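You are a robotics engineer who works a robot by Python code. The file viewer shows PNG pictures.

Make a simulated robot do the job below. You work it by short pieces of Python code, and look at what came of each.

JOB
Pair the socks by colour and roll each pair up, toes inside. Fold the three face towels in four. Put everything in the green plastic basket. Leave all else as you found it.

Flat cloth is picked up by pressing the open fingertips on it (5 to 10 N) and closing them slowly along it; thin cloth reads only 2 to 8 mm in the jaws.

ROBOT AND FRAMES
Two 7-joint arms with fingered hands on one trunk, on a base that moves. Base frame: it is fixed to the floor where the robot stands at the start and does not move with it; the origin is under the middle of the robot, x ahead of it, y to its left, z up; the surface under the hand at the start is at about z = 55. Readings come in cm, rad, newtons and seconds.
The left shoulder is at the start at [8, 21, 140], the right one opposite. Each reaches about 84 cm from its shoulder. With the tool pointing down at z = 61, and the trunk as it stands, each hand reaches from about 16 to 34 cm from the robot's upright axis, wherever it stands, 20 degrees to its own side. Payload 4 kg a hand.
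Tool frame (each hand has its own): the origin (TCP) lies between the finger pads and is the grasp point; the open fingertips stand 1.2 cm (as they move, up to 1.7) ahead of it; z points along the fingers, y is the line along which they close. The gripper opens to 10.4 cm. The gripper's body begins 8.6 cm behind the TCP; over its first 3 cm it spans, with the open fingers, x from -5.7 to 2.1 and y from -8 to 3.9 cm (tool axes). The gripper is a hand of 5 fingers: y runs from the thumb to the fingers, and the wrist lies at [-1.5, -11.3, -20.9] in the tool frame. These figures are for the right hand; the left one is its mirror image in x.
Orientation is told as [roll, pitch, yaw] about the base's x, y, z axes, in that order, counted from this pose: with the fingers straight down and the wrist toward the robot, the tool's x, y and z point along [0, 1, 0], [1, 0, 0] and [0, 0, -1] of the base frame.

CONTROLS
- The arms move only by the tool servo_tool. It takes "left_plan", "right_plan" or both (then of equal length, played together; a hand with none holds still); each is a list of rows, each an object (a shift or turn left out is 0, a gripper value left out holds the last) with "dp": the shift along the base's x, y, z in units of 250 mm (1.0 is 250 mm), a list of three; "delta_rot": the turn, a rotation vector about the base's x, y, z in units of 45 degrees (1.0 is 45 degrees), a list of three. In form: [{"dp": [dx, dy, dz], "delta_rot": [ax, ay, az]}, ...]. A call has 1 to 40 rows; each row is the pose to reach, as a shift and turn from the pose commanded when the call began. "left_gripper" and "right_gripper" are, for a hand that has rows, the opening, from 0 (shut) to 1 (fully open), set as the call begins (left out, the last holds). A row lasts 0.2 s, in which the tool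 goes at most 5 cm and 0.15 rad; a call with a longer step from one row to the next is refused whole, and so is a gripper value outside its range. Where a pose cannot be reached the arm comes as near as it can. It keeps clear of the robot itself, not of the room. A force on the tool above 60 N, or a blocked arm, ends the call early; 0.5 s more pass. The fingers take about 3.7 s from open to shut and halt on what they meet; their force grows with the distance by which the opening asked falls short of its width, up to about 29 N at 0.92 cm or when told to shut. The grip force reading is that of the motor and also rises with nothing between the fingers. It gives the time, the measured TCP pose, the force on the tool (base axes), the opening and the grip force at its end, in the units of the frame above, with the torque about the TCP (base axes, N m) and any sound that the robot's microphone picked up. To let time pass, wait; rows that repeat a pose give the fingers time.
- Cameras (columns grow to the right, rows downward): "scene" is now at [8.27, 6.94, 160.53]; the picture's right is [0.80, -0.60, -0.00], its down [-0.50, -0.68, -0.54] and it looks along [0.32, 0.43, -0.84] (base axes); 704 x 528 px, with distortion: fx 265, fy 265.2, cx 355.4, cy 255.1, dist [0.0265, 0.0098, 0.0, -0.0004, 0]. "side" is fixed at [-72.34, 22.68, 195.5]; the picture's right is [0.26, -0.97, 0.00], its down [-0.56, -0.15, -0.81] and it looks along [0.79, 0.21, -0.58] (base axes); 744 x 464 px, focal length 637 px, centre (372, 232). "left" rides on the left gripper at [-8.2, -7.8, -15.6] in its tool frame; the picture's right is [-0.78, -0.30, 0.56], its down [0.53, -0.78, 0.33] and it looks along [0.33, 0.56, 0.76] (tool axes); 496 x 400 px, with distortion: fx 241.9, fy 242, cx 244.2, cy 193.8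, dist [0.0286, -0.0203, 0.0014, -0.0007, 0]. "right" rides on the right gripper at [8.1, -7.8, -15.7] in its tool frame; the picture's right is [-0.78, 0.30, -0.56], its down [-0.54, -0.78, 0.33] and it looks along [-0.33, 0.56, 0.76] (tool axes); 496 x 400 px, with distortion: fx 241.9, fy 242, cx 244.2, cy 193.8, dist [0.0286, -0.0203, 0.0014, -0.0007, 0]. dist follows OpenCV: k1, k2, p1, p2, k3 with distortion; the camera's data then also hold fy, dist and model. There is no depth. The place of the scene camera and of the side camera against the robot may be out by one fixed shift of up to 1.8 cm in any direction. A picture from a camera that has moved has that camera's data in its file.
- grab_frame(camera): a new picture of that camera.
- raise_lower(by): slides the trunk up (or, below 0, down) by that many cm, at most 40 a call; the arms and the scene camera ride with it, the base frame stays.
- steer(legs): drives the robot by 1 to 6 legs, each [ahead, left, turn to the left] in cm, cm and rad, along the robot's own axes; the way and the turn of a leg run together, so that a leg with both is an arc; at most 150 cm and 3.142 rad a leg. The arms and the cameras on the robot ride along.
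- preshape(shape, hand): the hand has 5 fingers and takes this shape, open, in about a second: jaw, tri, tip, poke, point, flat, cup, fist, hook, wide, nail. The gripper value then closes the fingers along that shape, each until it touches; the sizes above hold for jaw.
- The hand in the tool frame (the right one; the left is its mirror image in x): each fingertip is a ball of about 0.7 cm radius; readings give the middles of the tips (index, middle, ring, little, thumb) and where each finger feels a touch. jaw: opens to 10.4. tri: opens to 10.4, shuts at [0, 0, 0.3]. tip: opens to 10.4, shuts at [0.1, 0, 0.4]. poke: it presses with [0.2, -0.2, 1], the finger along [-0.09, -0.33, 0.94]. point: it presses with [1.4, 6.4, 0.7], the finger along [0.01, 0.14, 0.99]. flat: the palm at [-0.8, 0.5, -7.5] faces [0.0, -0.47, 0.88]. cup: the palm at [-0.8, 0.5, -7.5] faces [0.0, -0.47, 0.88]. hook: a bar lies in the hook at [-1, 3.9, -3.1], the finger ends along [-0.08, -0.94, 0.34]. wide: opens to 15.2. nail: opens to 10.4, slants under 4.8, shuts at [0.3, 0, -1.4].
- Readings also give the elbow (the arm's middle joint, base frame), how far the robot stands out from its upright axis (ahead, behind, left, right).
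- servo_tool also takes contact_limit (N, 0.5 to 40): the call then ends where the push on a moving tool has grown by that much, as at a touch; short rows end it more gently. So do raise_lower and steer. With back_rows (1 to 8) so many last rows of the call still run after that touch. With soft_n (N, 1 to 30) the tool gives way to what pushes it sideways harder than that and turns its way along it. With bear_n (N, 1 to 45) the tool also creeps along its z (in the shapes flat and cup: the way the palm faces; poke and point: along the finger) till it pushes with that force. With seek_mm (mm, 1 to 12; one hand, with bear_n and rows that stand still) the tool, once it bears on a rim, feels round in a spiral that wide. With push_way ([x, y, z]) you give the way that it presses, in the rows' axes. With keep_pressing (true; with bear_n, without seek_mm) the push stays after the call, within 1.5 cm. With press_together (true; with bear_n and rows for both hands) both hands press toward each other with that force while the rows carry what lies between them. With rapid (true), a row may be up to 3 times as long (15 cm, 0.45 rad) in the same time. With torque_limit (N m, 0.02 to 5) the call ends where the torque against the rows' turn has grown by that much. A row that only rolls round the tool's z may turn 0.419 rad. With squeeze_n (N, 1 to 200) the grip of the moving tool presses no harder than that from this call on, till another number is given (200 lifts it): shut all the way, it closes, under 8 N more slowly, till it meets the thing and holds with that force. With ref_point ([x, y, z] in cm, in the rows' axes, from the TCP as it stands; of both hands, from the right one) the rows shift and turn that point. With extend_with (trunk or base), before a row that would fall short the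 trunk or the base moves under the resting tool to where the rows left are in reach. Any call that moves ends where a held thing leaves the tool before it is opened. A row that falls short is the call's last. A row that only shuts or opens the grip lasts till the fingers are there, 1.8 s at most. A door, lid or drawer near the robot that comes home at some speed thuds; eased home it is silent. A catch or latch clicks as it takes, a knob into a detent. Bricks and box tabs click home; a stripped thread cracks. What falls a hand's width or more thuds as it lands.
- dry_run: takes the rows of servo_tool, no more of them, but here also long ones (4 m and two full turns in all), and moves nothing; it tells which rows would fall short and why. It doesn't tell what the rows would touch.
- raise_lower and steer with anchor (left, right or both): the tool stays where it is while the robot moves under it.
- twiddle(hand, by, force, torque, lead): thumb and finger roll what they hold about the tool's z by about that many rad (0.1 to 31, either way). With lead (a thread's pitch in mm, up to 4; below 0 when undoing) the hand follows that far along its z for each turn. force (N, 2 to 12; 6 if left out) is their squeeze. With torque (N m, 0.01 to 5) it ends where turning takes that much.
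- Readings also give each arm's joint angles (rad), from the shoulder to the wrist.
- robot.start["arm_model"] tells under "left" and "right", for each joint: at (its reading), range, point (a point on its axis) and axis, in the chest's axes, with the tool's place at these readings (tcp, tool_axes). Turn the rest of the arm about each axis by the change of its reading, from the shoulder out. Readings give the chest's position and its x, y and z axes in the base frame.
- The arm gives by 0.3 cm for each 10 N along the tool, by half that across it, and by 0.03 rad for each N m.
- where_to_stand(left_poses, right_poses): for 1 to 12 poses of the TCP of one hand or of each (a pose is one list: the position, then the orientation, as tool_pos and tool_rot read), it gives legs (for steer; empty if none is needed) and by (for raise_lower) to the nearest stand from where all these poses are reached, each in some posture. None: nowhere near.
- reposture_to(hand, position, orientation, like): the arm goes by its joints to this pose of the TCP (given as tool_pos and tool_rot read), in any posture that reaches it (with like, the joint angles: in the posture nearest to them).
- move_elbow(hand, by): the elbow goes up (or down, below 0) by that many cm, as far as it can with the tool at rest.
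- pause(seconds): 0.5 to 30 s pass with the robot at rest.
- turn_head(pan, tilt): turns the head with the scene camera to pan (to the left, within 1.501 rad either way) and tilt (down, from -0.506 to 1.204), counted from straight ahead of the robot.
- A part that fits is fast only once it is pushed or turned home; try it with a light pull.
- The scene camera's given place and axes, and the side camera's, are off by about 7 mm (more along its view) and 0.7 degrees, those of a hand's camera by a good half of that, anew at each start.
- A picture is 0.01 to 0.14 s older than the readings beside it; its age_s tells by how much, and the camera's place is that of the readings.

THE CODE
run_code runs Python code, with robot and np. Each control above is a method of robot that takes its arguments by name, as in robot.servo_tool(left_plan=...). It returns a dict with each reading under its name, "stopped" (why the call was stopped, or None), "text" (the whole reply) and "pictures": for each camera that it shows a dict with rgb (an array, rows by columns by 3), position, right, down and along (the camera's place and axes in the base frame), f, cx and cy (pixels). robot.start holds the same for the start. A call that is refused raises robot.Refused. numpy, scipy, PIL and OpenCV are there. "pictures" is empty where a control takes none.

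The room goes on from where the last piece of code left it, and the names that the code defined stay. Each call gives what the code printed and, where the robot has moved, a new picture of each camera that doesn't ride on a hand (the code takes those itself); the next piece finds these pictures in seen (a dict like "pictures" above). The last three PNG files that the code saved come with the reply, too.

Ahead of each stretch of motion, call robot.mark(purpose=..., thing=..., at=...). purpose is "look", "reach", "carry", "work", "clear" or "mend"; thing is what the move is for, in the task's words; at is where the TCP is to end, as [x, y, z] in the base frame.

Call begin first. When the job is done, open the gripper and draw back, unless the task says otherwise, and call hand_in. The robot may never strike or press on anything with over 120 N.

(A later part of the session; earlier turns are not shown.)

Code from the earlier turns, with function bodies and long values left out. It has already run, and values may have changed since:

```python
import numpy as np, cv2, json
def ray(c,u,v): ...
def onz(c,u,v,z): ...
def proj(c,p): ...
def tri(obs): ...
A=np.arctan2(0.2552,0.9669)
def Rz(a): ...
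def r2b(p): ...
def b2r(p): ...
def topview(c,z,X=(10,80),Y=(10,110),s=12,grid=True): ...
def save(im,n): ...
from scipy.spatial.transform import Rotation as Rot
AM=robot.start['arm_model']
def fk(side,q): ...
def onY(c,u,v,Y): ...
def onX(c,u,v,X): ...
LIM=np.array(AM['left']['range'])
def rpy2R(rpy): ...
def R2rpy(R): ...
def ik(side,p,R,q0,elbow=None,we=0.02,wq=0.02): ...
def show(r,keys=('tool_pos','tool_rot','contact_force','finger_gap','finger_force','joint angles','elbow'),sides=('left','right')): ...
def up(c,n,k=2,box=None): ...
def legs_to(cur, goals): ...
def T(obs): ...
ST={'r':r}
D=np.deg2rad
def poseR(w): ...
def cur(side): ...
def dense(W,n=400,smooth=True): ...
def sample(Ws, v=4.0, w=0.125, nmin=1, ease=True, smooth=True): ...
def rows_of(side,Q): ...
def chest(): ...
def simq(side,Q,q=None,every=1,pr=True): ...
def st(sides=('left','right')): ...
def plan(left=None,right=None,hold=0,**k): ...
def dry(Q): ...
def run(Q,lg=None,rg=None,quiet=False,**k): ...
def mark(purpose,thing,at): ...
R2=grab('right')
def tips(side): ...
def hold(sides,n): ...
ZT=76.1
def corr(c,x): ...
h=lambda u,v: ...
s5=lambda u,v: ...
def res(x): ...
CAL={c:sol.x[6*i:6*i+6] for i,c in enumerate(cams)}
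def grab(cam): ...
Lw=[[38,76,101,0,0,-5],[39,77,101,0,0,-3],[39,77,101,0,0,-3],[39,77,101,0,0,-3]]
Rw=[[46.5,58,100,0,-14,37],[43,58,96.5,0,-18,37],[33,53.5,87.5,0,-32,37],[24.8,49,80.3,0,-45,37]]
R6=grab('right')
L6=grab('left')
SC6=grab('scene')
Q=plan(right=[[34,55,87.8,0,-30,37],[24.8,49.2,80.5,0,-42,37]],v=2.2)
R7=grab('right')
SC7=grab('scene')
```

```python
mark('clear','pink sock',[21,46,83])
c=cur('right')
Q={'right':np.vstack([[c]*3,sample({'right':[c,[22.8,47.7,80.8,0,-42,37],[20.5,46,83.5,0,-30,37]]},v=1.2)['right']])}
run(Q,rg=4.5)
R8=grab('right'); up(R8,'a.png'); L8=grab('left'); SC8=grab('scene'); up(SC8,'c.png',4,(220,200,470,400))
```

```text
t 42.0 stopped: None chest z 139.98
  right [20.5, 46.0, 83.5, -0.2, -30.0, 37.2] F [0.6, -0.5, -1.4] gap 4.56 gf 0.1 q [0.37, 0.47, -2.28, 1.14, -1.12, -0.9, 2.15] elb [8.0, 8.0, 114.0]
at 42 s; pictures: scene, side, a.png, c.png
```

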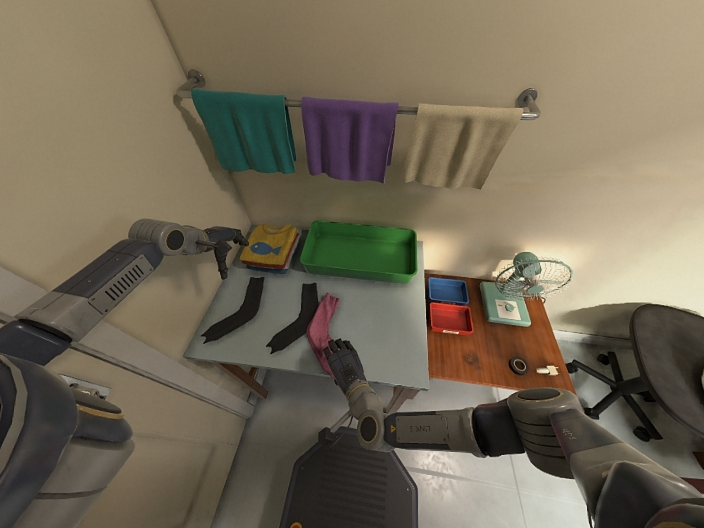

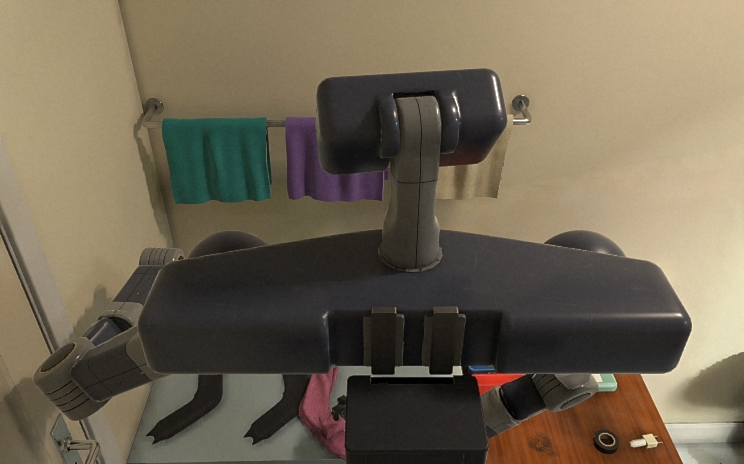

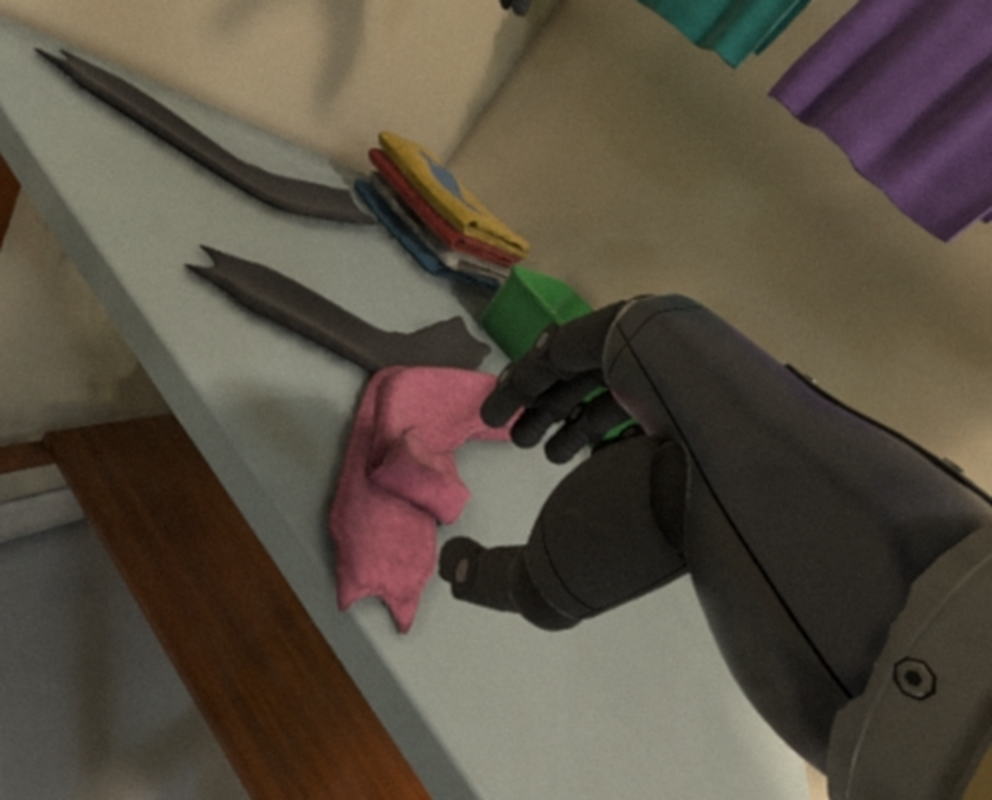

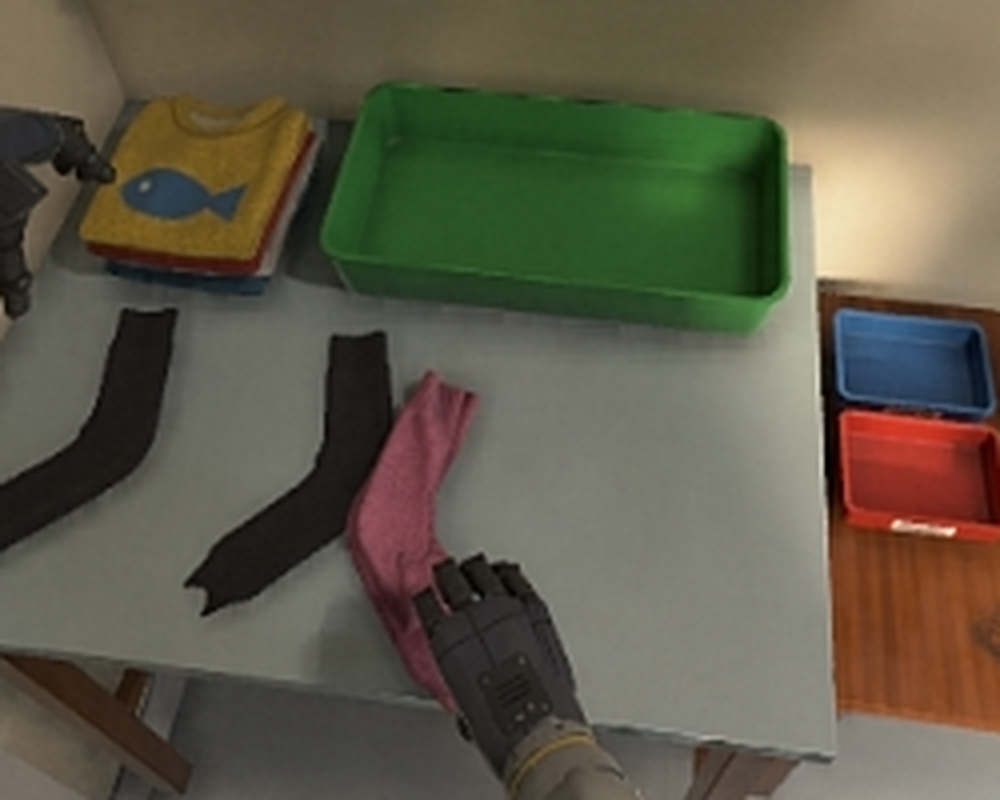

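```python
up(R8,'a.png',7,(140,170,280,330))
save(np.hstack([topview(R8,76.5,X=(14,40),Y=(38,62),s=25),topview(R8,77.6,X=(14,40),Y=(38,62),s=25)]),'b.png')
up(L8,'c.png',2)
print(b2r(R8['position']))
```

```text
[ 4.22635492 43.97102583 92.96475428]
at 42 s; pictures: a.png, b.png, c.png
```

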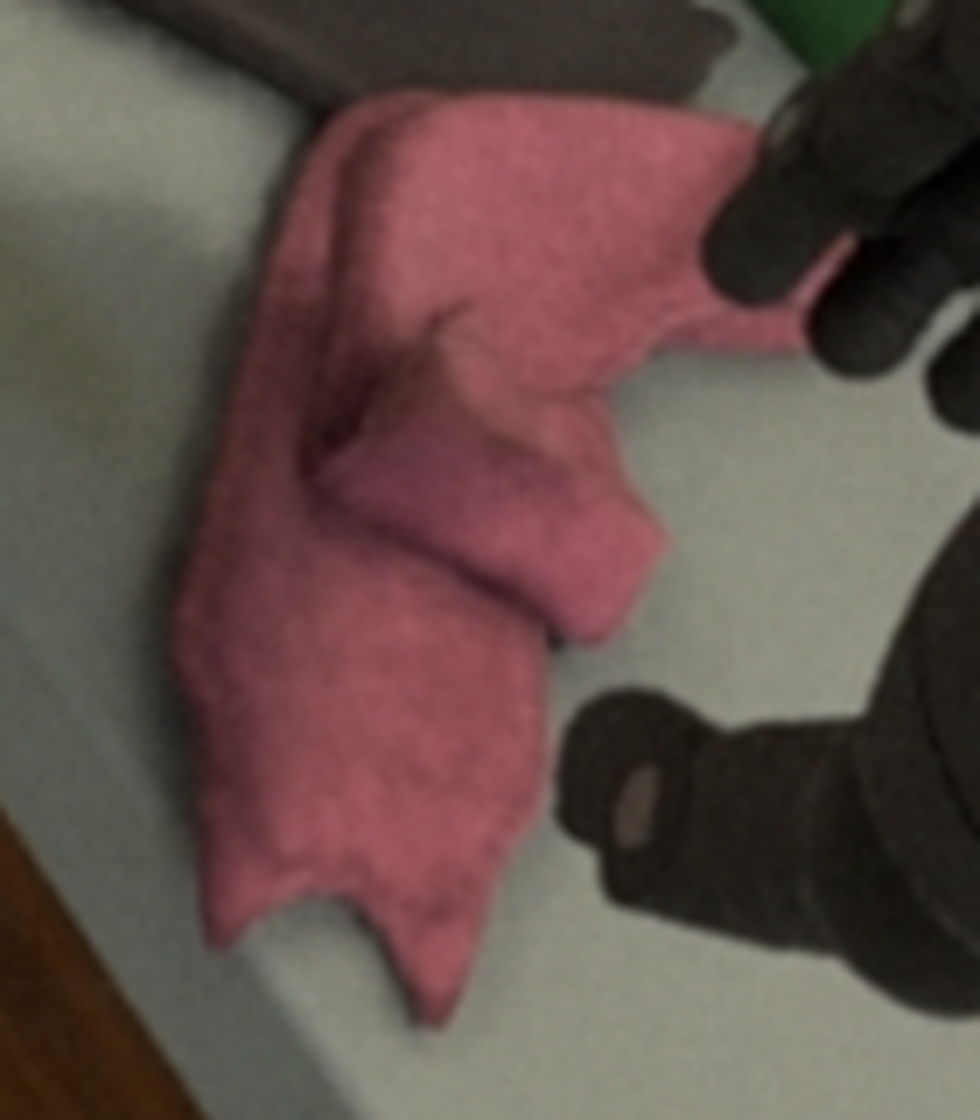

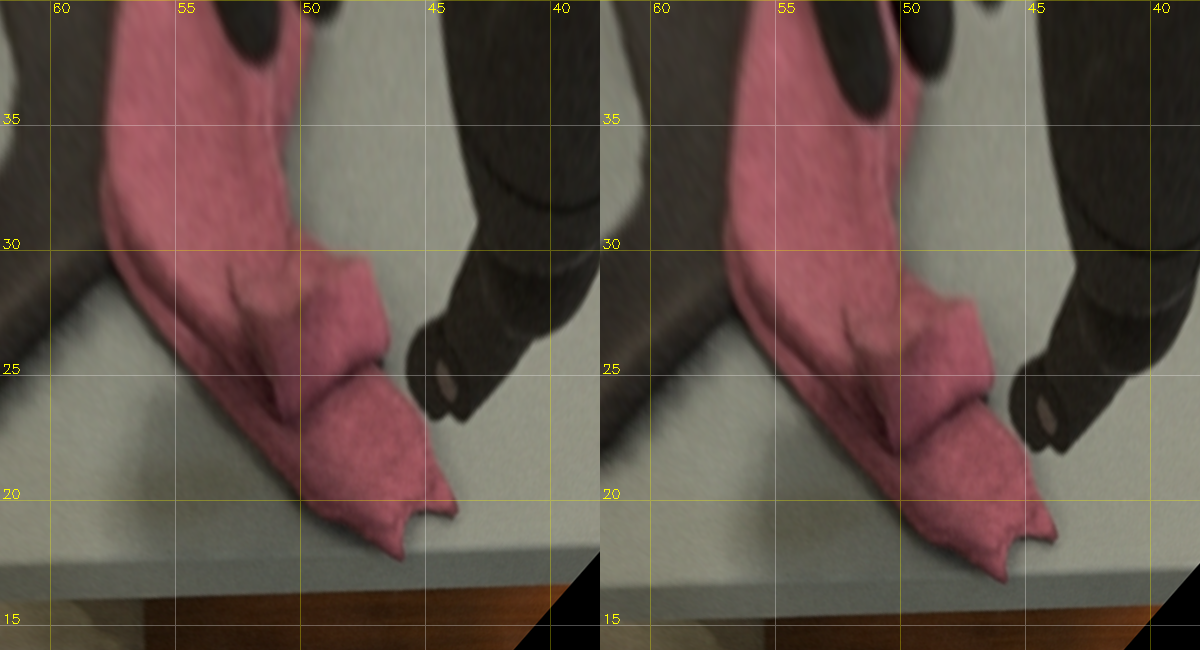

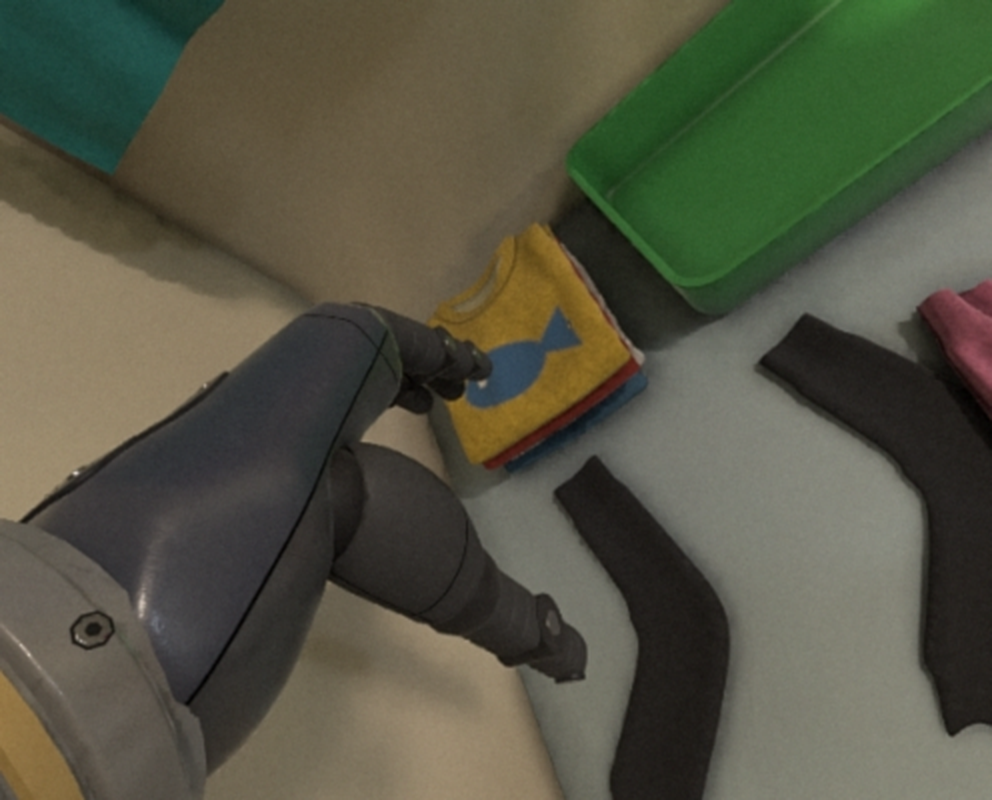

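```python
for yaw in (20,30,37):
    print('yaw',yaw)
    Q=plan(right=[[20.5,46,76,0,-55,yaw],[18,44.3,76.5,0,-55,yaw],[22,47,83,0,0,yaw],[27,50.5,80,0,50,yaw]]); dry(Q); simq('right',Q['right'],every=4)
```

```text
yaw 20
rows 21 right hand would fall short: row 4, 5, 6, 19, 20, 21 (row 4: joint 4 at its end (1 is at the shoulder); short by 0.8 cm and 0.052 rad; the last pose is in reach with the trunk moved by -15.0 cm; with extend_with the robot looks for a place from which the rows are in reach)
right fingertips at the last pose, as now bent (base frame): [[14.2, 57.1, 77.5], [15.2, 55.7, 77.5], [16.4, 54.5, 77.7], [18.1, 54.0, 78.4], [11.4, 54.5, 82.2]]
[ 21.  46.  83.  -0. -33.  35.] [ 0.3   0.41 -2.22  1.03 -1.21 -0.95  2.25] 0.0 [  7.  10. 113.]
[ 20.  45.  76.   0. -55.  20.] [-1.33  0.34 -1.32  0.03 -0.82 -1.33  2.83] 4.6 [ -1.  24. 112.]
[ 20.  45.  81.   0. -31.  20.] [-0.11  0.34 -1.93  0.89 -0.94 -1.19  2.25] 0.0 [  6.  14. 112.]
[22. 47. 83.  0. -2. 20.] [-0.02  0.56 -1.78  1.17 -0.16 -1.    1.59] 0.0 [ 11.  13. 115.]
[24. 49. 82.  0. 26. 20.] [-0.37  0.79 -1.41  0.72  0.74 -0.98  0.93] 0.0 [ 15.  21. 119.]
[27. 50. 80.  0. 50. 20.] [-0.72  0.94 -1.06  0.03  1.12 -1.    0.39] 6.6 [ 14.  29. 121.]
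yaw 30
rows 21 right hand would fall short: row 4, 5, 19, 20, 21 (row 4: the arm is stretched; short by 1.5 cm and 0.105 rad; the last pose is in reach with the trunk moved by -20.0 cm; with extend_with the robot looks for a place from which the rows are in reach)
right fingertips at the last pose, as now bent (base frame): [[14.0, 57.3, 77.5], [15.2, 56.1, 77.5], [16.6, 55.1, 77.7], [18.3, 54.9, 78.4], [11.6, 54.2, 82.2]]
[ 21.  46.  82.  -0. -33.  36.] [ 0.3   0.42 -2.24  1.02 -1.22 -0.95  2.27] 0.0 [  7.  10. 113.]
[ 18.  44.  76.   0. -55.  30.] [-1.26  0.27 -1.44  0.03 -0.94 -1.35  2.92] 3.1 [ -1.  22. 111.]
[ 20.  46.  81.   0. -28.  30.] [-0.04  0.53 -2.25  1.01 -0.79 -1.13  2.31] 0.0 [ 11.  14. 115.]
[22. 47. 83.  0. -1. 30.] [-0.08  0.81 -2.07  1.2   0.06 -0.87  1.71] 0.0 [ 17.  15. 120.]
[24. 49. 82.  0. 27. 30.] [-0.39  0.92 -1.74  0.68  1.08 -0.85  0.8 ] 0.0 [ 18.  22. 122.]
[27. 50. 80.  0. 50. 30.] [-0.74  0.95 -1.33  0.03  1.35 -0.99  0.26] 7.1 [ 14.  30. 122.]
yaw 37
rows 21 right hand would fall short: row 4, 5, 19, 20, 21 (row 4: the arm is stretched; short by 1.6 cm and 0.105 rad; the last pose is in reach with the trunk moved by -20.0 cm; with extend_with the robot looks for a place from which the rows are in reach)
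right fingertips at the last pose, as now bent (base frame): [[13.8, 57.4, 77.5], [15.1, 56.3, 77.5], [16.6, 55.5, 77.7], [18.4, 55.5, 78.4], [11.8, 54.0, 82.2]]
[ 21.  46.  82.  -0. -33.  37.] [ 0.3   0.43 -2.25  1.02 -1.23 -0.94  2.28] 0.0 [  8.  10. 113.]
[ 18.  44.  77.   0. -55.  37.] [-1.13  0.25 -1.56  0.03 -1.08 -1.34  2.99] 2.4 [ -0.  21. 111.]
[ 20.  46.  81.   0. -28.  37.] [ 0.04  0.59 -2.35  1.04 -0.85 -1.03  2.33] 0.0 [ 13.  13. 116.]
[22. 47. 83.  0. -0. 37.] [-0.1   0.91 -2.19  1.2   0.1  -0.76  1.74] 0.0 [ 19.  16. 122.]
[25. 49. 82.  0. 27. 37.] [-0.42  0.98 -1.88  0.66  1.25 -0.79  0.68] 0.0 [ 19.  24. 124.]
[27. 50. 80.  0. 50. 37.] [-0.76  0.95 -1.46  0.03  1.46 -0.99  0.16] 7.4 [ 14.  30. 122.]
at 42 s; pictures: scene, side
```

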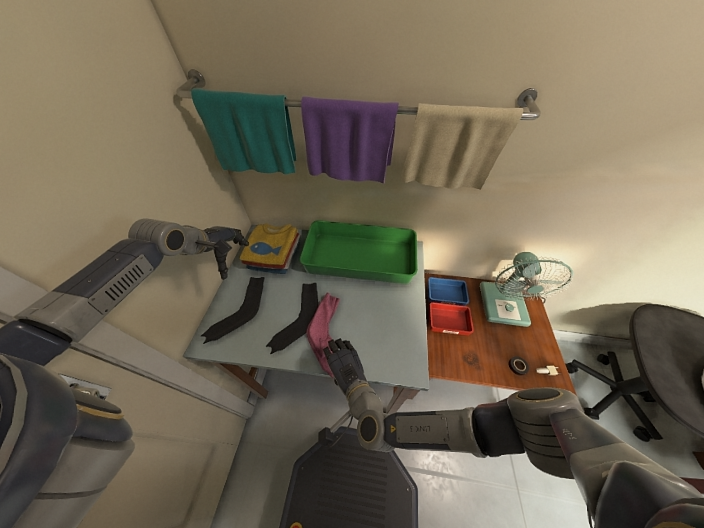

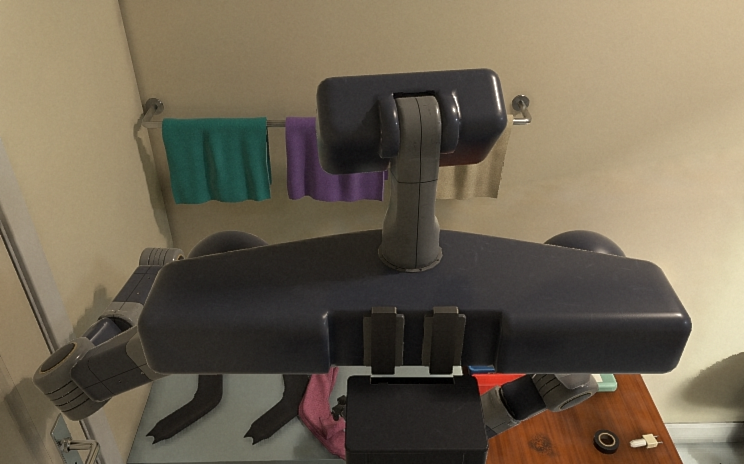

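```python
def simz(side,W,dz,q=None,every=4,base=None):
    c,Rc=chest(); c=c+[0,0,dz]
    if base is not None:
        c=r2b([base[0],base[1],c[2]]); Rc=Rz(A+D(base[2]))
    q=np.array(ST['r'][side+'_joint angles']) if q is None else q
    Q=sample({side:W})[side]
    for i,w in enumerate(Q):
        p,Rr=poseR(w); q,e,el=ik(side,Rc.T@(p-c),Rc.T@Rr,q,wq=0.05)
        if i%every==0 or i==len(Q)-1: print(np.round(w,0),q.round(2),round(e,1),b2r(Rc@el+c).round(0))
    return q
for dz in (-10,-16):
    print(dz)
    simz('left',[cur('left')+[0,0,dz,0,0,0],[20.5,46,76,0,-55,28],[22,47,83,0,0,35],[27,50.5,80,0,50,37],[36,54,80,0,0,0],[44,52,81,0,45,-13],[24,66,78,0,0,-40],[19,70,76,0,-55,-30],[46,60,81,0,45,10]],dz,every=5)
```

```text
-10
[38. 76. 90. -0. -3. -2.] [ 1.43  0.97 -1.64  1.46  0.94 -0.74  0.07] 0.0 [ -4.  82. 113.]
[ 29.  60.  82.  -0. -34.  12.] [ 1.61  0.72 -2.57  1.61 -1.06 -0.94  1.99] 2.3 [ -7.  78. 108.]
[ 21.  46.  76.   0. -53.  29.] [ 0.9  -0.07 -2.12  0.74 -1.5  -1.73  2.38] 0.0 [ -7.  57. 100.]
[ 21.  47.  82.   0. -18.  34.] [ 1.    0.34 -2.36  1.61 -0.65 -1.73  1.93] 0.0 [ -0.  67. 102.]
[23. 48. 82.  0. 18. 36.] [ 1.12  0.36 -1.87  1.74  0.01 -1.57  1.4 ] 0.0 [ -2.  68. 102.]
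[28. 51. 80.  0. 48. 36.] [ 0.7   0.62 -1.27  1.18  0.76 -1.52  1.01] 0.0 [  6.  69. 105.]
[32. 53. 80.  0. 18. 17.] [ 0.89  0.58 -1.57  1.44  0.32 -1.26  0.94] 0.0 [  3.  71. 105.]
[39. 54. 80.  0.  9. -4.] [ 0.81  0.77 -1.64  1.3   0.49 -0.92  0.67] 0.0 [  8.  74. 109.]
[ 44.  52.  81.   0.  44. -11.] [-0.07  1.12 -1.22  0.03  1.19 -1.21 -0.09] 1.5 [ 22.  57. 116.]
[ 31.  61.  79.   0.  20. -34.] [ 1.13  0.75 -1.68  1.36  0.84 -1.05 -0.25] 0.0 [  2.  76. 108.]
[ 22.  67.  77.   0. -14. -39.] [ 1.87  0.89 -2.25  1.35  2.2  -0.56 -1.77] 0.0 [-14.  80. 112.]
[ 19.  70.  76.   0. -49. -33.] [ 1.87  0.6  -2.09  0.58  2.86 -1.42 -2.58] 0.4 [-12.  73. 106.]
[ 26.  68.  77.   0. -32. -14.] [ 1.87  0.75 -2.24  1.2   2.86 -0.46 -2.26] 4.8 [-13.  77. 109.]
[36. 64. 79.  0.  1. -2.] [ 0.88  1.31 -2.57  1.38  2.86  0.37 -0.9 ] 2.3 [ 13.  80. 124.]
[44. 61. 81.  0. 35.  8.] [ 0.29  1.2  -2.09  0.39  1.91 -1.01  0.23] 0.0 [ 21.  67. 120.]
[46. 60. 81.  0. 45. 10.] [ 0.11  1.15 -1.96  0.03  1.95 -1.18  0.1 ] 3.4 [ 22.  62. 118.]
-16
[38. 76. 84. -0. -3. -2.] [ 1.43  0.97 -1.64  1.46  0.94 -0.75  0.07] 0.0 [ -4.  82. 107.]
[ 29.  60.  79.  -0. -35.  12.] [ 1.56  0.78 -2.57  1.73 -0.96 -1.04  1.93] 2.3 [ -6.  79. 104.]
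[ 21.  46.  77.   0. -51.  30.] [ 0.56  0.21 -2.24  1.15 -1.05 -2.    2.19] 0.0 [ 0. 62. 95.]
[ 21.  47.  82.   0. -16.  34.] [ 0.83  0.44 -2.21  1.83 -0.53 -1.91  1.85] 0.0 [ 3. 68. 97.]
[23. 48. 82.  0. 19. 36.] [ 0.95  0.45 -1.67  1.88  0.14 -1.77  1.4 ] 0.0 [ 1. 69. 97.]
[28. 51. 80.  0. 47. 35.] [ 0.73  0.66 -1.22  1.36  0.76 -1.69  1.06] 0.0 [  7.  70. 100.]
[32. 53. 80.  0. 17. 16.] [ 0.9   0.64 -1.52  1.61  0.36 -1.42  0.93] 0.0 [  4.  72. 100.]
[39. 54. 80.  0. 10. -4.] [ 0.82  0.83 -1.55  1.43  0.57 -1.11  0.63] 0.0 [  8.  75. 104.]
[ 44.  52.  81.   0.  45. -12.] [-0.04  1.21 -1.21  0.11  1.16 -1.38 -0.07] 0.0 [ 23.  58. 113.]
[ 30.  61.  79.   0.  19. -34.] [ 1.18  0.81 -1.64  1.54  0.87 -1.19 -0.21] 0.0 [  1.  78. 103.]
[ 22.  67.  77.   0. -15. -39.] [ 1.87  1.07 -2.27  1.56  2.25 -0.5  -1.66] 0.0 [-15.  82. 111.]
[ 19.  70.  76.   0. -50. -33.] [ 1.87  0.7  -2.09  0.72  2.86 -1.45 -2.47] 4.0 [-13.  76. 102.]
[ 26.  67.  77.   0. -32. -14.] [ 1.87  0.95 -2.3   1.52  2.86 -0.21 -2.1 ] 4.9 [-14.  80. 108.]
[36. 64. 79.  0.  2. -2.] [ 0.91  1.5  -2.57  1.56  2.86  0.35 -0.83] 3.3 [ 12.  82. 124.]
[44. 61. 81.  0. 35.  8.] [ 0.38  1.38 -2.19  0.64  1.97 -1.03  0.34] 0.0 [ 22.  70. 120.]
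[46. 60. 81.  0. 45. 10.] [ 0.11  1.24 -2.07  0.03  2.07 -1.33  0.09] 1.3 [ 23.  62. 115.]
at 42 s; pictures: none, as the robot has not moved
```

```python
def toolR(rpy): return rpy2R(D(np.array(rpy,float)))
def ftip(side,g): return np.array([0.3 if side=='left' else -0.25,g/2+0.7,0.42])
def ttip(side,g): return np.array([0,-g/2-0.76,0.3])
def at_tip(p,off,rpy): return list(np.array(p,float)-toolR(rpy)@off)+list(rpy)
u=np.array([np.cos(D(37)),np.sin(D(37)),0])
F0=np.array([21.8,46.9,ZT+0.9])
hv=np.array(at_tip(F0+[-0.5,-0.3,2.5],ftip('left',3.2),[0,-50,28])); print(hv)
up10=np.array([0,0,10,0,0,0])
Q=plan(left=[[34,70,99,0,-12,5],[25,55,93,0,-35,20],hv+up10],right=[[24,38,90,0,-26,60],[30,31,92,0,-22,92],[33,29,93,0,-20,110]]); dry(Q); simq('left',Q['left'],every=3); simq('right',Q['right'],every=6)
```

```text
[ 19.85140321  45.48999641  78.00806858   0.         -50.
  28.        ]
rows 13 left hand would fall short: row 8 (row 8: the arm would meet the robot's body; short by 1.1 cm and 0.035 rad; the last pose is in reach with the trunk moved by -10.0 cm; with extend_with the robot looks for a place from which the rows are in reach)
right hand would fall short: row 6, 7, 8, 9, 10, 11, 12, 13 (row 6: joint 3, 7 at its end (1 is at the shoulder); short by 0.7 cm and 0.035 rad; another posture of the arm reaches the last pose; with extend_with the robot looks for a place from which the rows are in reach)
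left fingertips at the last pose, as now bent (base frame): [[10.8, 51.3, 92.3], [9.8, 52.7, 92.4], [8.4, 53.7, 92.7], [6.2, 53.7, 93.7], [4.9, 46.6, 83.4]]
right fingertips at 
[ 38.  76. 101.  -0.  -1.  -2.] [ 1.4   1.01 -1.63  1.43  0.98 -0.78  0.06] 0.0 [ -3.  82. 124.]
[ 34.  70.  99.  -0. -12.   5.] [ 1.78  0.65 -1.85  1.74  0.39 -0.71  0.31] 0.0 [-11.  75. 116.]
[ 29.  61.  96.   0. -25.  14.] [ 1.87  0.71 -2.55  1.82 -0.82 -0.83  1.61] 0.0 [-13.  77. 118.]
[ 24.  53.  92.   0. -39.  22.] [ 0.59  0.65 -2.57  1.47 -0.53 -1.92  2.38] 1.3 [ 10.  69. 117.]
[ 20.  45.  88.   0. -50.  28.] [ 0.11  0.22 -1.97  0.93 -0.85 -1.97  2.39] 0.0 [  2.  60. 111.]
[ 21.  45.  85.  -0. -29.  40.] [ 0.43  0.56 -2.36  1.23 -1.09 -0.86  2.15] 0.0 [ 10.   7. 115.]
[ 28.  33.  91.   0. -24.  79.] [ 0.55  1.23 -2.57  1.42 -1.92 -0.44  3.  ] 3.3 [ 19.  -1. 131.]
[ 33.  29.  93.   0. -20. 110.] [ 0.51  1.37 -2.57  1.42 -2.25 -0.38  3.  ] 13.4 [ 20.  -0. 136.]
at 42 s; pictures: scene, side
```

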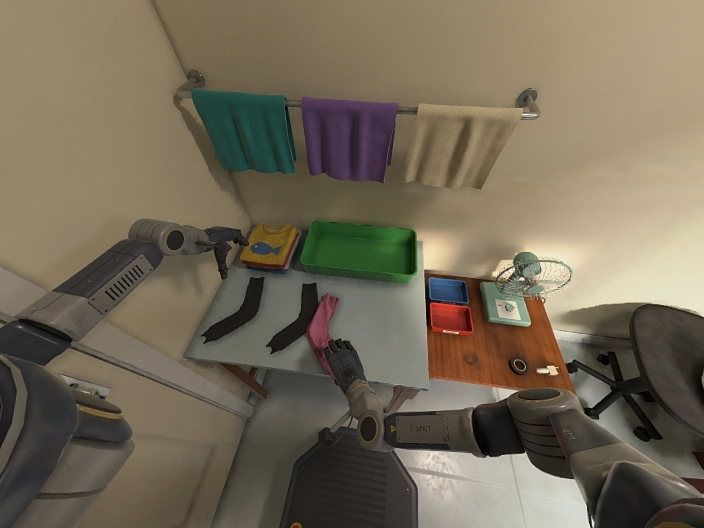

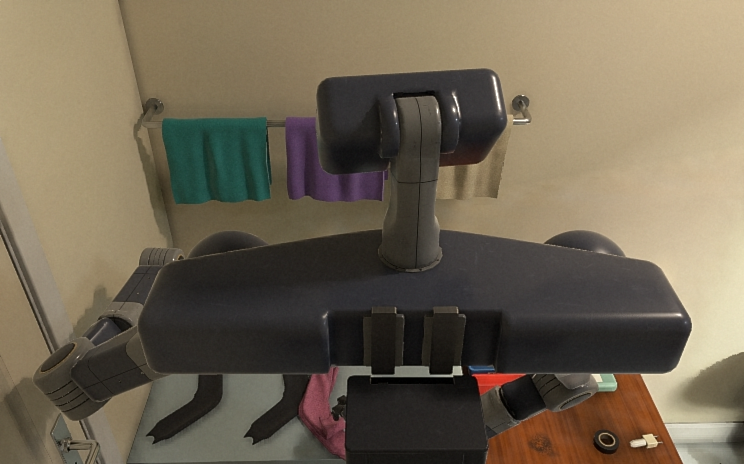

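```python
for bx,dz in ((-19,-13),(-22,-15)):
    print(bx,dz)
    off=np.array([bx+13.2,0,dz,0,0,0])
    simz('left',[cur('left')+off,[28,60,86,0,-10,15],[20,45.5,78,0,-50,28],[17.5,44,76.5,0,-50,28],[22,47,83,0,0,35],[27,50.5,80,0,50,37],[18,46,77,0,-50,10],[27,48,80,0,50,10],[58,50,84,0,-40,0]],dz,every=4,base=(bx,36,0))
Q=plan(right=[[24,40,92,0,-8,50],[31,33,96,0,0,90],[38,29,97,0,-18,105]]); dry(Q); simq('right',Q['right'],every=3)
```

```text
-19 -13
[33. 75. 88. -0. -0. -1.] [ 1.37  1.01 -1.62  1.44  0.94 -0.82  0.13] 0.0 [ -8.  82. 111.]
[ 28.  60.  86.  -0. -10.  15.] [ 1.56  0.5  -1.94  1.84 -0.13 -1.04  0.87] 0.0 [-13.  72. 101.]
[ 24.  51.  82.   0. -36.  25.] [ 1.53  0.32 -2.56  1.53 -1.14 -1.36  1.82] 0.0 [-12.  68.  99.]
[ 18.  44.  78.   0. -44.  29.] [ 1.31  0.06 -2.57  1.13 -1.31 -1.65  2.09] 0.0 [-11.  61.  97.]
[ 21.  46.  82.   0. -16.  33.] [ 1.46  0.13 -2.4   1.65 -0.84 -1.51  1.55] 0.0 [-12.  62.  97.]
[23. 48. 83.  0. 12. 36.] [ 1.86 -0.21 -2.12  1.67 -0.5  -1.49  0.83] 0.0 [-11.  51.  97.]
[26. 50. 81.  0. 40. 37.] [ 1.87 -0.58 -1.57  1.6  -0.57 -1.41  0.35] 8.9 [ -8.  40. 102.]
[25. 50. 79.  0. 32. 32.] [ 1.87 -0.57 -1.57  1.53 -0.6  -1.31  0.3 ] 5.3 [ -8.  41. 102.]
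[23. 48. 78.  0.  5. 25.] [ 1.36 -0.52 -1.26  1.62 -0.72 -0.94  0.43] 0.0 [-16.  42. 101.]
[ 20.  47.  78.   0. -23.  17.] [ 0.71 -0.59 -0.76  1.57 -1.63 -0.41  1.4 ] 0.0 [-26.  46. 103.]
[ 18.  46.  77.   0. -50.  10.] [ 0.02 -0.4  -0.53  1.18 -2.33 -1.    2.41] 0.0 [-24.  58. 100.]
[ 19.  46.  78.   0. -22.  10.] [ 0.42 -0.53 -0.62  1.63 -1.35 -0.42  1.23] 0.0 [-27.  51. 102.]
[21. 47. 78.  0.  7. 10.] [ 0.33 -0.11 -0.67  1.69 -0.34 -1.15  0.56] 0.0 [-16.  56.  97.]
[24. 47. 79.  0. 35. 10.] [ 0.22  0.4  -0.6   1.31  0.21 -1.61  0.53] 0.0 [-2. 60. 99.]
[34. 49. 81.  0. 40.  9.] [ 0.07  0.82 -0.52  0.72  0.4  -1.53  0.41] 0.0 [  9.  59. 105.]
[44. 49. 82.  0. 12.  5.] [ 0.1   0.79 -0.58  0.81  0.22 -1.13  0.44] 0.0 [  9.  60. 105.]
[ 52.  50.  83.   0. -16.   2.] [ 0.12  0.72 -0.61  0.77 -0.12 -0.57  0.65] 0.0 [  7.  60. 103.]
[ 58.  50.  84.   0. -40.   0.] [ 0.06  0.84 -0.97  0.33 -1.61 -0.37  2.49] 0.0 [ 10.  60. 106.]
-22 -15
[30. 75. 86. -0. -0. -1.] [ 1.35  1.01 -1.62  1.43  0.94 -0.82  0.14] 0.0 [-11.  82. 109.]
[ 28.  59.  86.   0. -11.  16.] [ 1.32  0.53 -1.74  1.8  -0.1  -1.11  0.9 ] 0.0 [-12.  72.  99.]
[ 24.  50.  82.   0. -37.  25.] [ 1.29  0.31 -2.3   1.53 -1.1  -1.35  1.76] 0.0 [-13.  67.  97.]
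[ 18.  44.  78.   0. -43.  29.] [ 1.19  0.06 -2.34  1.22 -1.33 -1.57  1.98] 0.0 [-14.  60.  95.]
[ 21.  46.  82.   0. -15.  33.] [ 1.39  0.02 -2.14  1.65 -0.87 -1.43  1.37] 0.0 [-16.  59.  95.]
[23. 48. 83.  0. 13. 36.] [ 1.87 -0.52 -1.86  1.61 -0.72 -1.39  0.56] 0.0 [-12.  43.  99.]
[26. 50. 81.  0. 41. 37.] [ 1.87 -0.65 -1.57  1.62 -0.64 -1.36  0.35] 12.0 [-11.  39. 101.]
[25. 50. 79.  0. 31. 32.] [ 1.87 -0.64 -1.57  1.55 -0.68 -1.26  0.29] 7.6 [-11.  39. 101.]
[23. 48. 78.  0.  4. 25.] [ 1.56 -0.56 -1.41  1.6  -0.75 -0.97  0.36] 0.0 [-16.  41. 100.]
[ 20.  47.  78.   0. -23.  17.] [ 0.9  -0.6  -0.87  1.59 -1.51 -0.36  1.18] 0.0 [-27.  44. 101.]
[ 18.  46.  77.   0. -49.  10.] [ 0.09 -0.38 -0.55  1.27 -2.32 -0.88  2.35] 0.0 [-27.  57.  98.]
[ 19.  46.  78.   0. -21.  10.] [ 0.55 -0.47 -0.73  1.66 -1.12 -0.46  0.96] 0.0 [-28.  50.  99.]
[21. 47. 78.  0.  7. 10.] [ 0.48  0.04 -0.87  1.66 -0.25 -1.25  0.6 ] 0.0 [-15.  58.  95.]
[24. 47. 79.  0. 35. 10.] [ 0.26  0.54 -0.72  1.22  0.33 -1.62  0.58] 0.0 [-1. 62. 99.]
[34. 49. 81.  0. 40.  9.] [ 0.05  0.97 -0.61  0.54  0.52 -1.48  0.4 ] 0.0 [ 10.  59. 107.]
[44. 49. 82.  0. 12.  5.] [ 0.09  0.94 -0.68  0.66  0.35 -1.09  0.45] 0.0 [  9.  60. 106.]
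[ 52.  50.  83.   0. -16.   2.] [ 0.11  0.86 -0.73  0.64  0.   -0.55  0.69] 0.0 [  7.  61. 104.]
[ 58.  50.  84.   0. -40.   0.] [-0.07  0.99 -1.23  0.06 -1.55 -0.36  2.8 ] 0.0 [ 11.  57. 108.]
rows 15 every row is in reach
right fingertips at the last pose, as now bent (base frame): [[27.4, 40.0, 97.6], [28.8, 40.9, 97.6], [30.4, 41.6, 98.0], [31.7, 42.1, 99.2], [30.8, 35.3, 95.8]]
[ 21.  45.  85.  -0. -27.  38.] [ 0.41  0.53 -2.3   1.24 -1.   -0.86  2.04] 0.0 [  9.   7. 115.]
[ 23.  41.  91.  -0. -10.  48.] [ 0.37  1.05 -2.34  1.62 -0.23 -0.68  1.67] 0.0 [ 19.   4. 126.]
[27. 37. 94.  0. -3. 66.] [ 0.31  1.41 -2.45  1.59 -0.06 -0.21  1.62] 0.0 [ 23.   5. 137.]
[30. 34. 96.  0. -0. 86.] [ 0.3   1.52 -2.47  1.41 -0.15  0.26  1.51] 0.0 [ 23.   5. 140.]
[ 36.  30.  97.   0. -10. 101.] [ 0.38  1.39 -2.32  0.98 -0.17  0.86  1.17] 0.0 [ 22.   3. 136.]
[ 38.  29.  97.   0. -18. 105.] [ 0.33  1.26 -2.24  0.64 -0.12  1.2   1.03] 0.0 [ 22.   4. 132.]
at 42 s; pictures: scene, side
```

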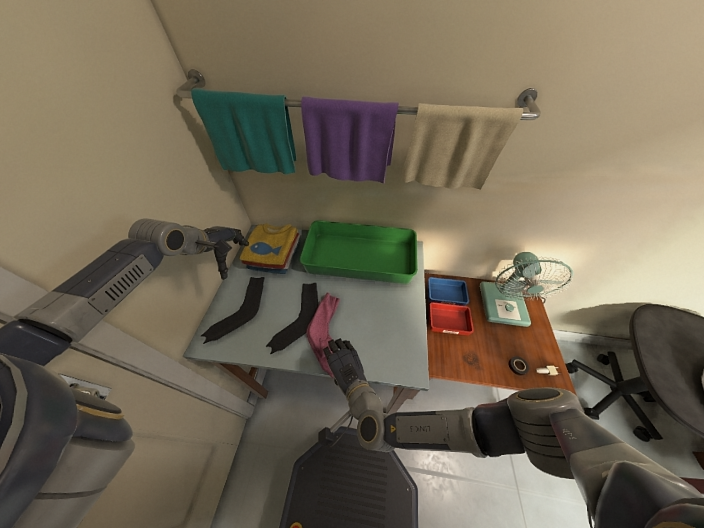

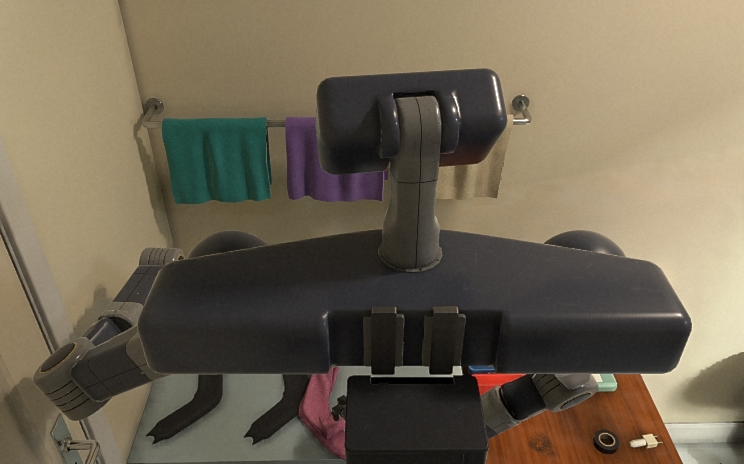

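```python
def jac(side,q):
    p,Rt,pts=fk(side,q); m=AM[side]; Rm=np.eye(3); J=np.zeros((6,7))
    for i in range(7):
        a=np.array(m['axis'][i]); a=a/np.linalg.norm(a); aw=Rm@a
        J[:3,i]=np.cross(aw,p-pts[i]); J[3:,i]=20*aw
        Rm=Rm@Rot.from_rotvec(a*(q[i]-m['at'][i])).as_matrix()
    return p,Rt,pts,J
def ikf(side,p,R,q,it=12):
    q=q.copy()
    for _ in range(it):
        pp,RR,pts,J=jac(side,q); e=np.concatenate([p-pp,20*Rot.from_matrix(R@RR.T).as_rotvec()])
        if np.linalg.norm(e)<0.03: break
        dq=J.T@np.linalg.solve(J@J.T+1.0*np.eye(6),e); n=np.abs(dq).max()
        q=np.clip(q+dq*min(1,0.3/n),LIM[:,0],LIM[:,1])
    return q,np.linalg.norm(e),pts[3]
def evalstand(side,W,base,z,q,pr=False):
    c=r2b([base[0],base[1],z]); Rc=Rz(A+D(base[2])); Q=sample({side:W},v=5,w=0.2,ease=False)[side]
    out=[];els=[];es=[]
    for w in Q:
        p,Rr=poseR(w); q,e,el=ikf(side,Rc.T@(p-c),Rc.T@Rr,q,it=30 if not out else 10); out.append(q); els.append(b2r(Rc@el+c)); es.append(e)
        if pr: print(np.round(w,0),q.round(2),round(e,1),els[-1].round(0))
    out=np.array(out); mar=np.minimum(out-LIM[:,0],LIM[:,1]-out).min(0)
    return round(max(es),1),mar.round(2),round(np.abs(np.diff(out,axis=0)).max(),2),round(np.array(els)[:,1].max())
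stroke=[[20.5,46,83.5,0,-30,37],[17.5,44,76.5,0,-50,28],[22,47,83,0,0,35],[26,50,80,0,45,37],[18,46,77,0,-50,10],[26,48,80,0,45,10]]
qr=np.array(ST['r']['right_joint angles'])
for base in ((-13,36,0),(-13,44,0),(-17,46,0),(-17,46,15),(-14,42,20)):
    for z in (118,126): print(base,z,evalstand('right',stroke,base,z,qr))
```

```text
(-13, 36, 0) 118 (np.float64(5.8), array([0.  , 0.05, 0.01, 0.64, 1.56, 0.36, 1.  ]), np.float64(0.42), 41)
(-13, 36, 0) 126 (np.float64(0.0), array([1.24, 1.17, 0.08, 0.55, 1.44, 0.5 , 0.76]), np.float64(0.4), 25)
(-13, 44, 0) 118 (np.float64(15.2), array([1.09, 0.9 , 0.  , 0.46, 1.52, 0.09, 0.84]), np.float64(0.46), 23)
(-13, 44, 0) 126 (np.float64(16.0), array([1.04, 1.02, 0.  , 0.7 , 1.47, 0.29, 0.65]), np.float64(0.46), 25)
(-17, 46, 0) 118 (np.float64(13.3), array([0.84, 0.81, 0.  , 0.51, 1.39, 0.23, 0.8 ]), np.float64(0.52), 25)
(-17, 46, 0) 126 (np.float64(13.6), array([0.79, 0.98, 0.  , 0.75, 1.28, 0.45, 0.59]), np.float64(0.55), 26)
(-17, 46, 15) 118 (np.float64(34.9), array([0.09, 1.02, 0.  , 0.37, 1.08, 0.07, 0.82]), np.float64(0.76), 23)
(-17, 46, 15) 126 (np.float64(37.5), array([0.  , 1.1 , 0.  , 0.6 , 0.98, 0.2 , 0.63]), np.float64(0.63), 24)
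(-14, 42, 20) 118 (np.float64(22.9), array([0.91, 0.81, 0.  , 0.34, 1.47, 0.  , 0.78]), np.float64(0.45), 24)
(-14, 42, 20) 126 (np.float64(29.1), array([0.67, 1.03, 0.  , 0.56, 1.52, 0.08, 0.62]), np.float64(0.42), 23)
at 42 s; pictures: none, as the robot has not moved
```

```python
Sn=corr(seen['side'],CAL['side']); SCn=corr(seen['scene'],CAL['scene'])
up(Sn,'a.png',6,(20,340,160,464)); up(SCn,'b.png',6,(20,330,160,450)); up(R2,'c.png',6,(400,0,496,140))
print(b2r(onz(R6,100/2,207/2,ZT)).round(1),b2r(onz(R6,10/2,202/2,ZT)).round(1))
```

```text
[45.6 93.3 76.1] [40.2 93.1 76.1]
at 42 s; pictures: a.png, b.png, c.png
```

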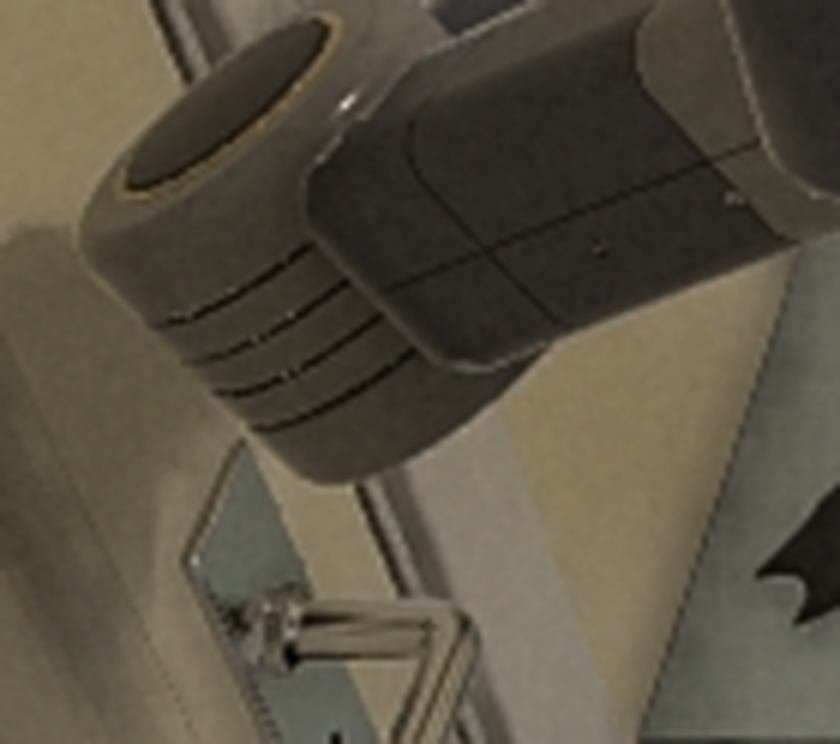

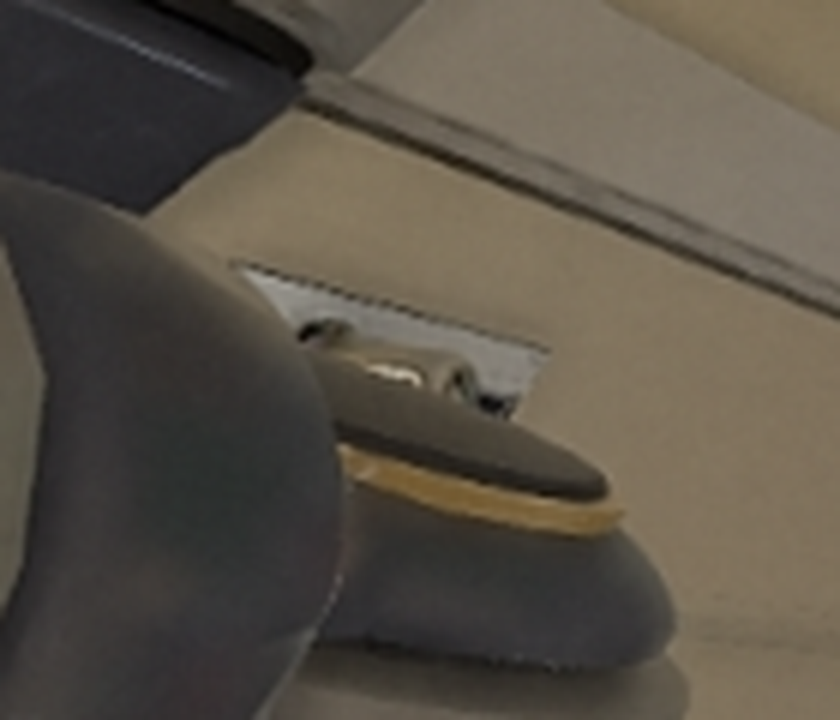

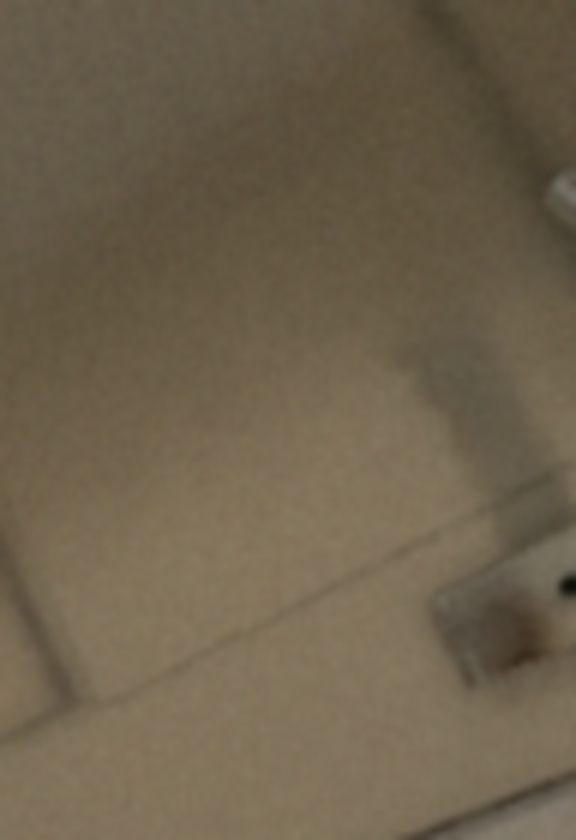

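```python
print('plate top far corner',T([(Sn,20+243/6,340+437/6),(SCn,20+232/6,330+263/6)]))
print('handle knee',T([(Sn,20+460/6,340+625/6),(SCn,20+460/6,330+375/6)]))
print('elbow outer edge', onX(Sn,20+78/6,340+230/6,-2), cur('left'), b2r(ST['r']['left_elbow']))
```

```text
plate top far corner (array([  5. ,  92.6, 107. ]), [0.82, 0.82])
handle knee (array([  3.1,  87.5, 101.9]), [0.17, 0.17])
elbow outer edge [ -2.   89.2 124.6] [ 39.03221096  76.998589   100.96        -0.2864789    0.11459156
  -3.26881347] [ -2.14365572  82.78825243 124.8       ]
at 42 s; pictures: none, as the robot has not moved
```

```python
mark('reach','pink socks',hv)
ST['r']=robot.move_elbow(hand='left',by=-7); st(['left'])
if b2r(ST['r']['left_elbow'])[1]<79:
    ST['r']=robot.raise_lower(by=-14,anchor='right'); st()
hv=np.array(at_tip(F0+[0,0,1.5],ftip('right',3.2),[0,-50,28])); print(hv)
Q=plan(right=[hv,hv+[-2.6,-1.7,-1.5,0,0,0],[22,47,83,0,0,35],[26,50,80,0,45,37]]); dry(Q); simq('right',Q['right'],every=3)
```

```text
t 43.0 stopped: None chest z 139.94
  left [39.0, 77.0, 101.0, -0.3, 0.1, -3.3] F [0.7, -0.6, -1.2] gap 10.37 gf 0.1 q [1.33, 0.79, -1.29, 1.39, 0.86, -1.0, -0.17] elb [-2.0, 78.0, 118.0]
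t 45.6 stopped: None chest z 125.94
  left [39.0, 76.9, 87.0, -0.3, 0.0, -3.3] F [1.1, 0.1, 0.0] gap 10.37 gf 0.0 q [1.33, 0.79, -1.29, 1.4, 0.86, -1.0, -0.17] elb [-2.0, 78.0, 104.0]
  right [20.5, 46.0, 83.6, -0.3, -30.1, 37.1] F [-0.6, -0.4, 0.4] gap 4.56 gf 0.1 q [0.53, 0.66, -2.31, 1.72, -0.78, -1.04, 1.69] elb [11.0, 4.0, 103.0]
[ 20.09319385  46.27561759  77.00806858   0.         -50.
  28.        ]
rows 19 every row is in reach
right fingertips at the last pose, as now bent (base frame): [[13.1, 56.8, 77.5], [14.4, 55.7, 77.5], [15.9, 54.9, 77.8], [17.6, 54.8, 78.5], [10.9, 53.1, 81.9]]
[ 21.  46.  83.  -0. -33.  36.] [ 0.52  0.62 -2.33  1.65 -0.89 -1.06  1.77] 0.0 [ 10.   4. 102.]
[ 19.  46.  76.   0. -50.  28.] [ 0.34  0.36 -2.31  1.12 -1.36 -1.33  2.25] 0.0 [ 6. 10. 98.]
[ 19.  45.  79.   0. -34.  31.] [ 0.46  0.54 -2.38  1.5  -0.97 -1.18  1.92] 0.0 [  9.   6. 101.]
[ 21.  46.  82.   0. -13.  34.] [ 0.32  0.71 -2.04  1.71 -0.25 -1.1   1.42] 0.0 [ 14.   7. 104.]
[23. 47. 83.  0.  8. 35.] [ 0.07  0.9  -1.71  1.56  0.44 -1.18  1.07] 0.0 [ 18.  11. 107.]
[25. 49. 82.  0. 28. 37.] [-0.2   1.01 -1.48  1.11  0.93 -1.29  0.72] 0.0 [ 20.  18. 110.]
[26. 50. 80.  0. 45. 37.] [-0.58  1.1  -1.31  0.39  1.2  -1.37  0.33] 0.0 [ 18.  28. 112.]
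at 46 s; pictures: scene, side
```

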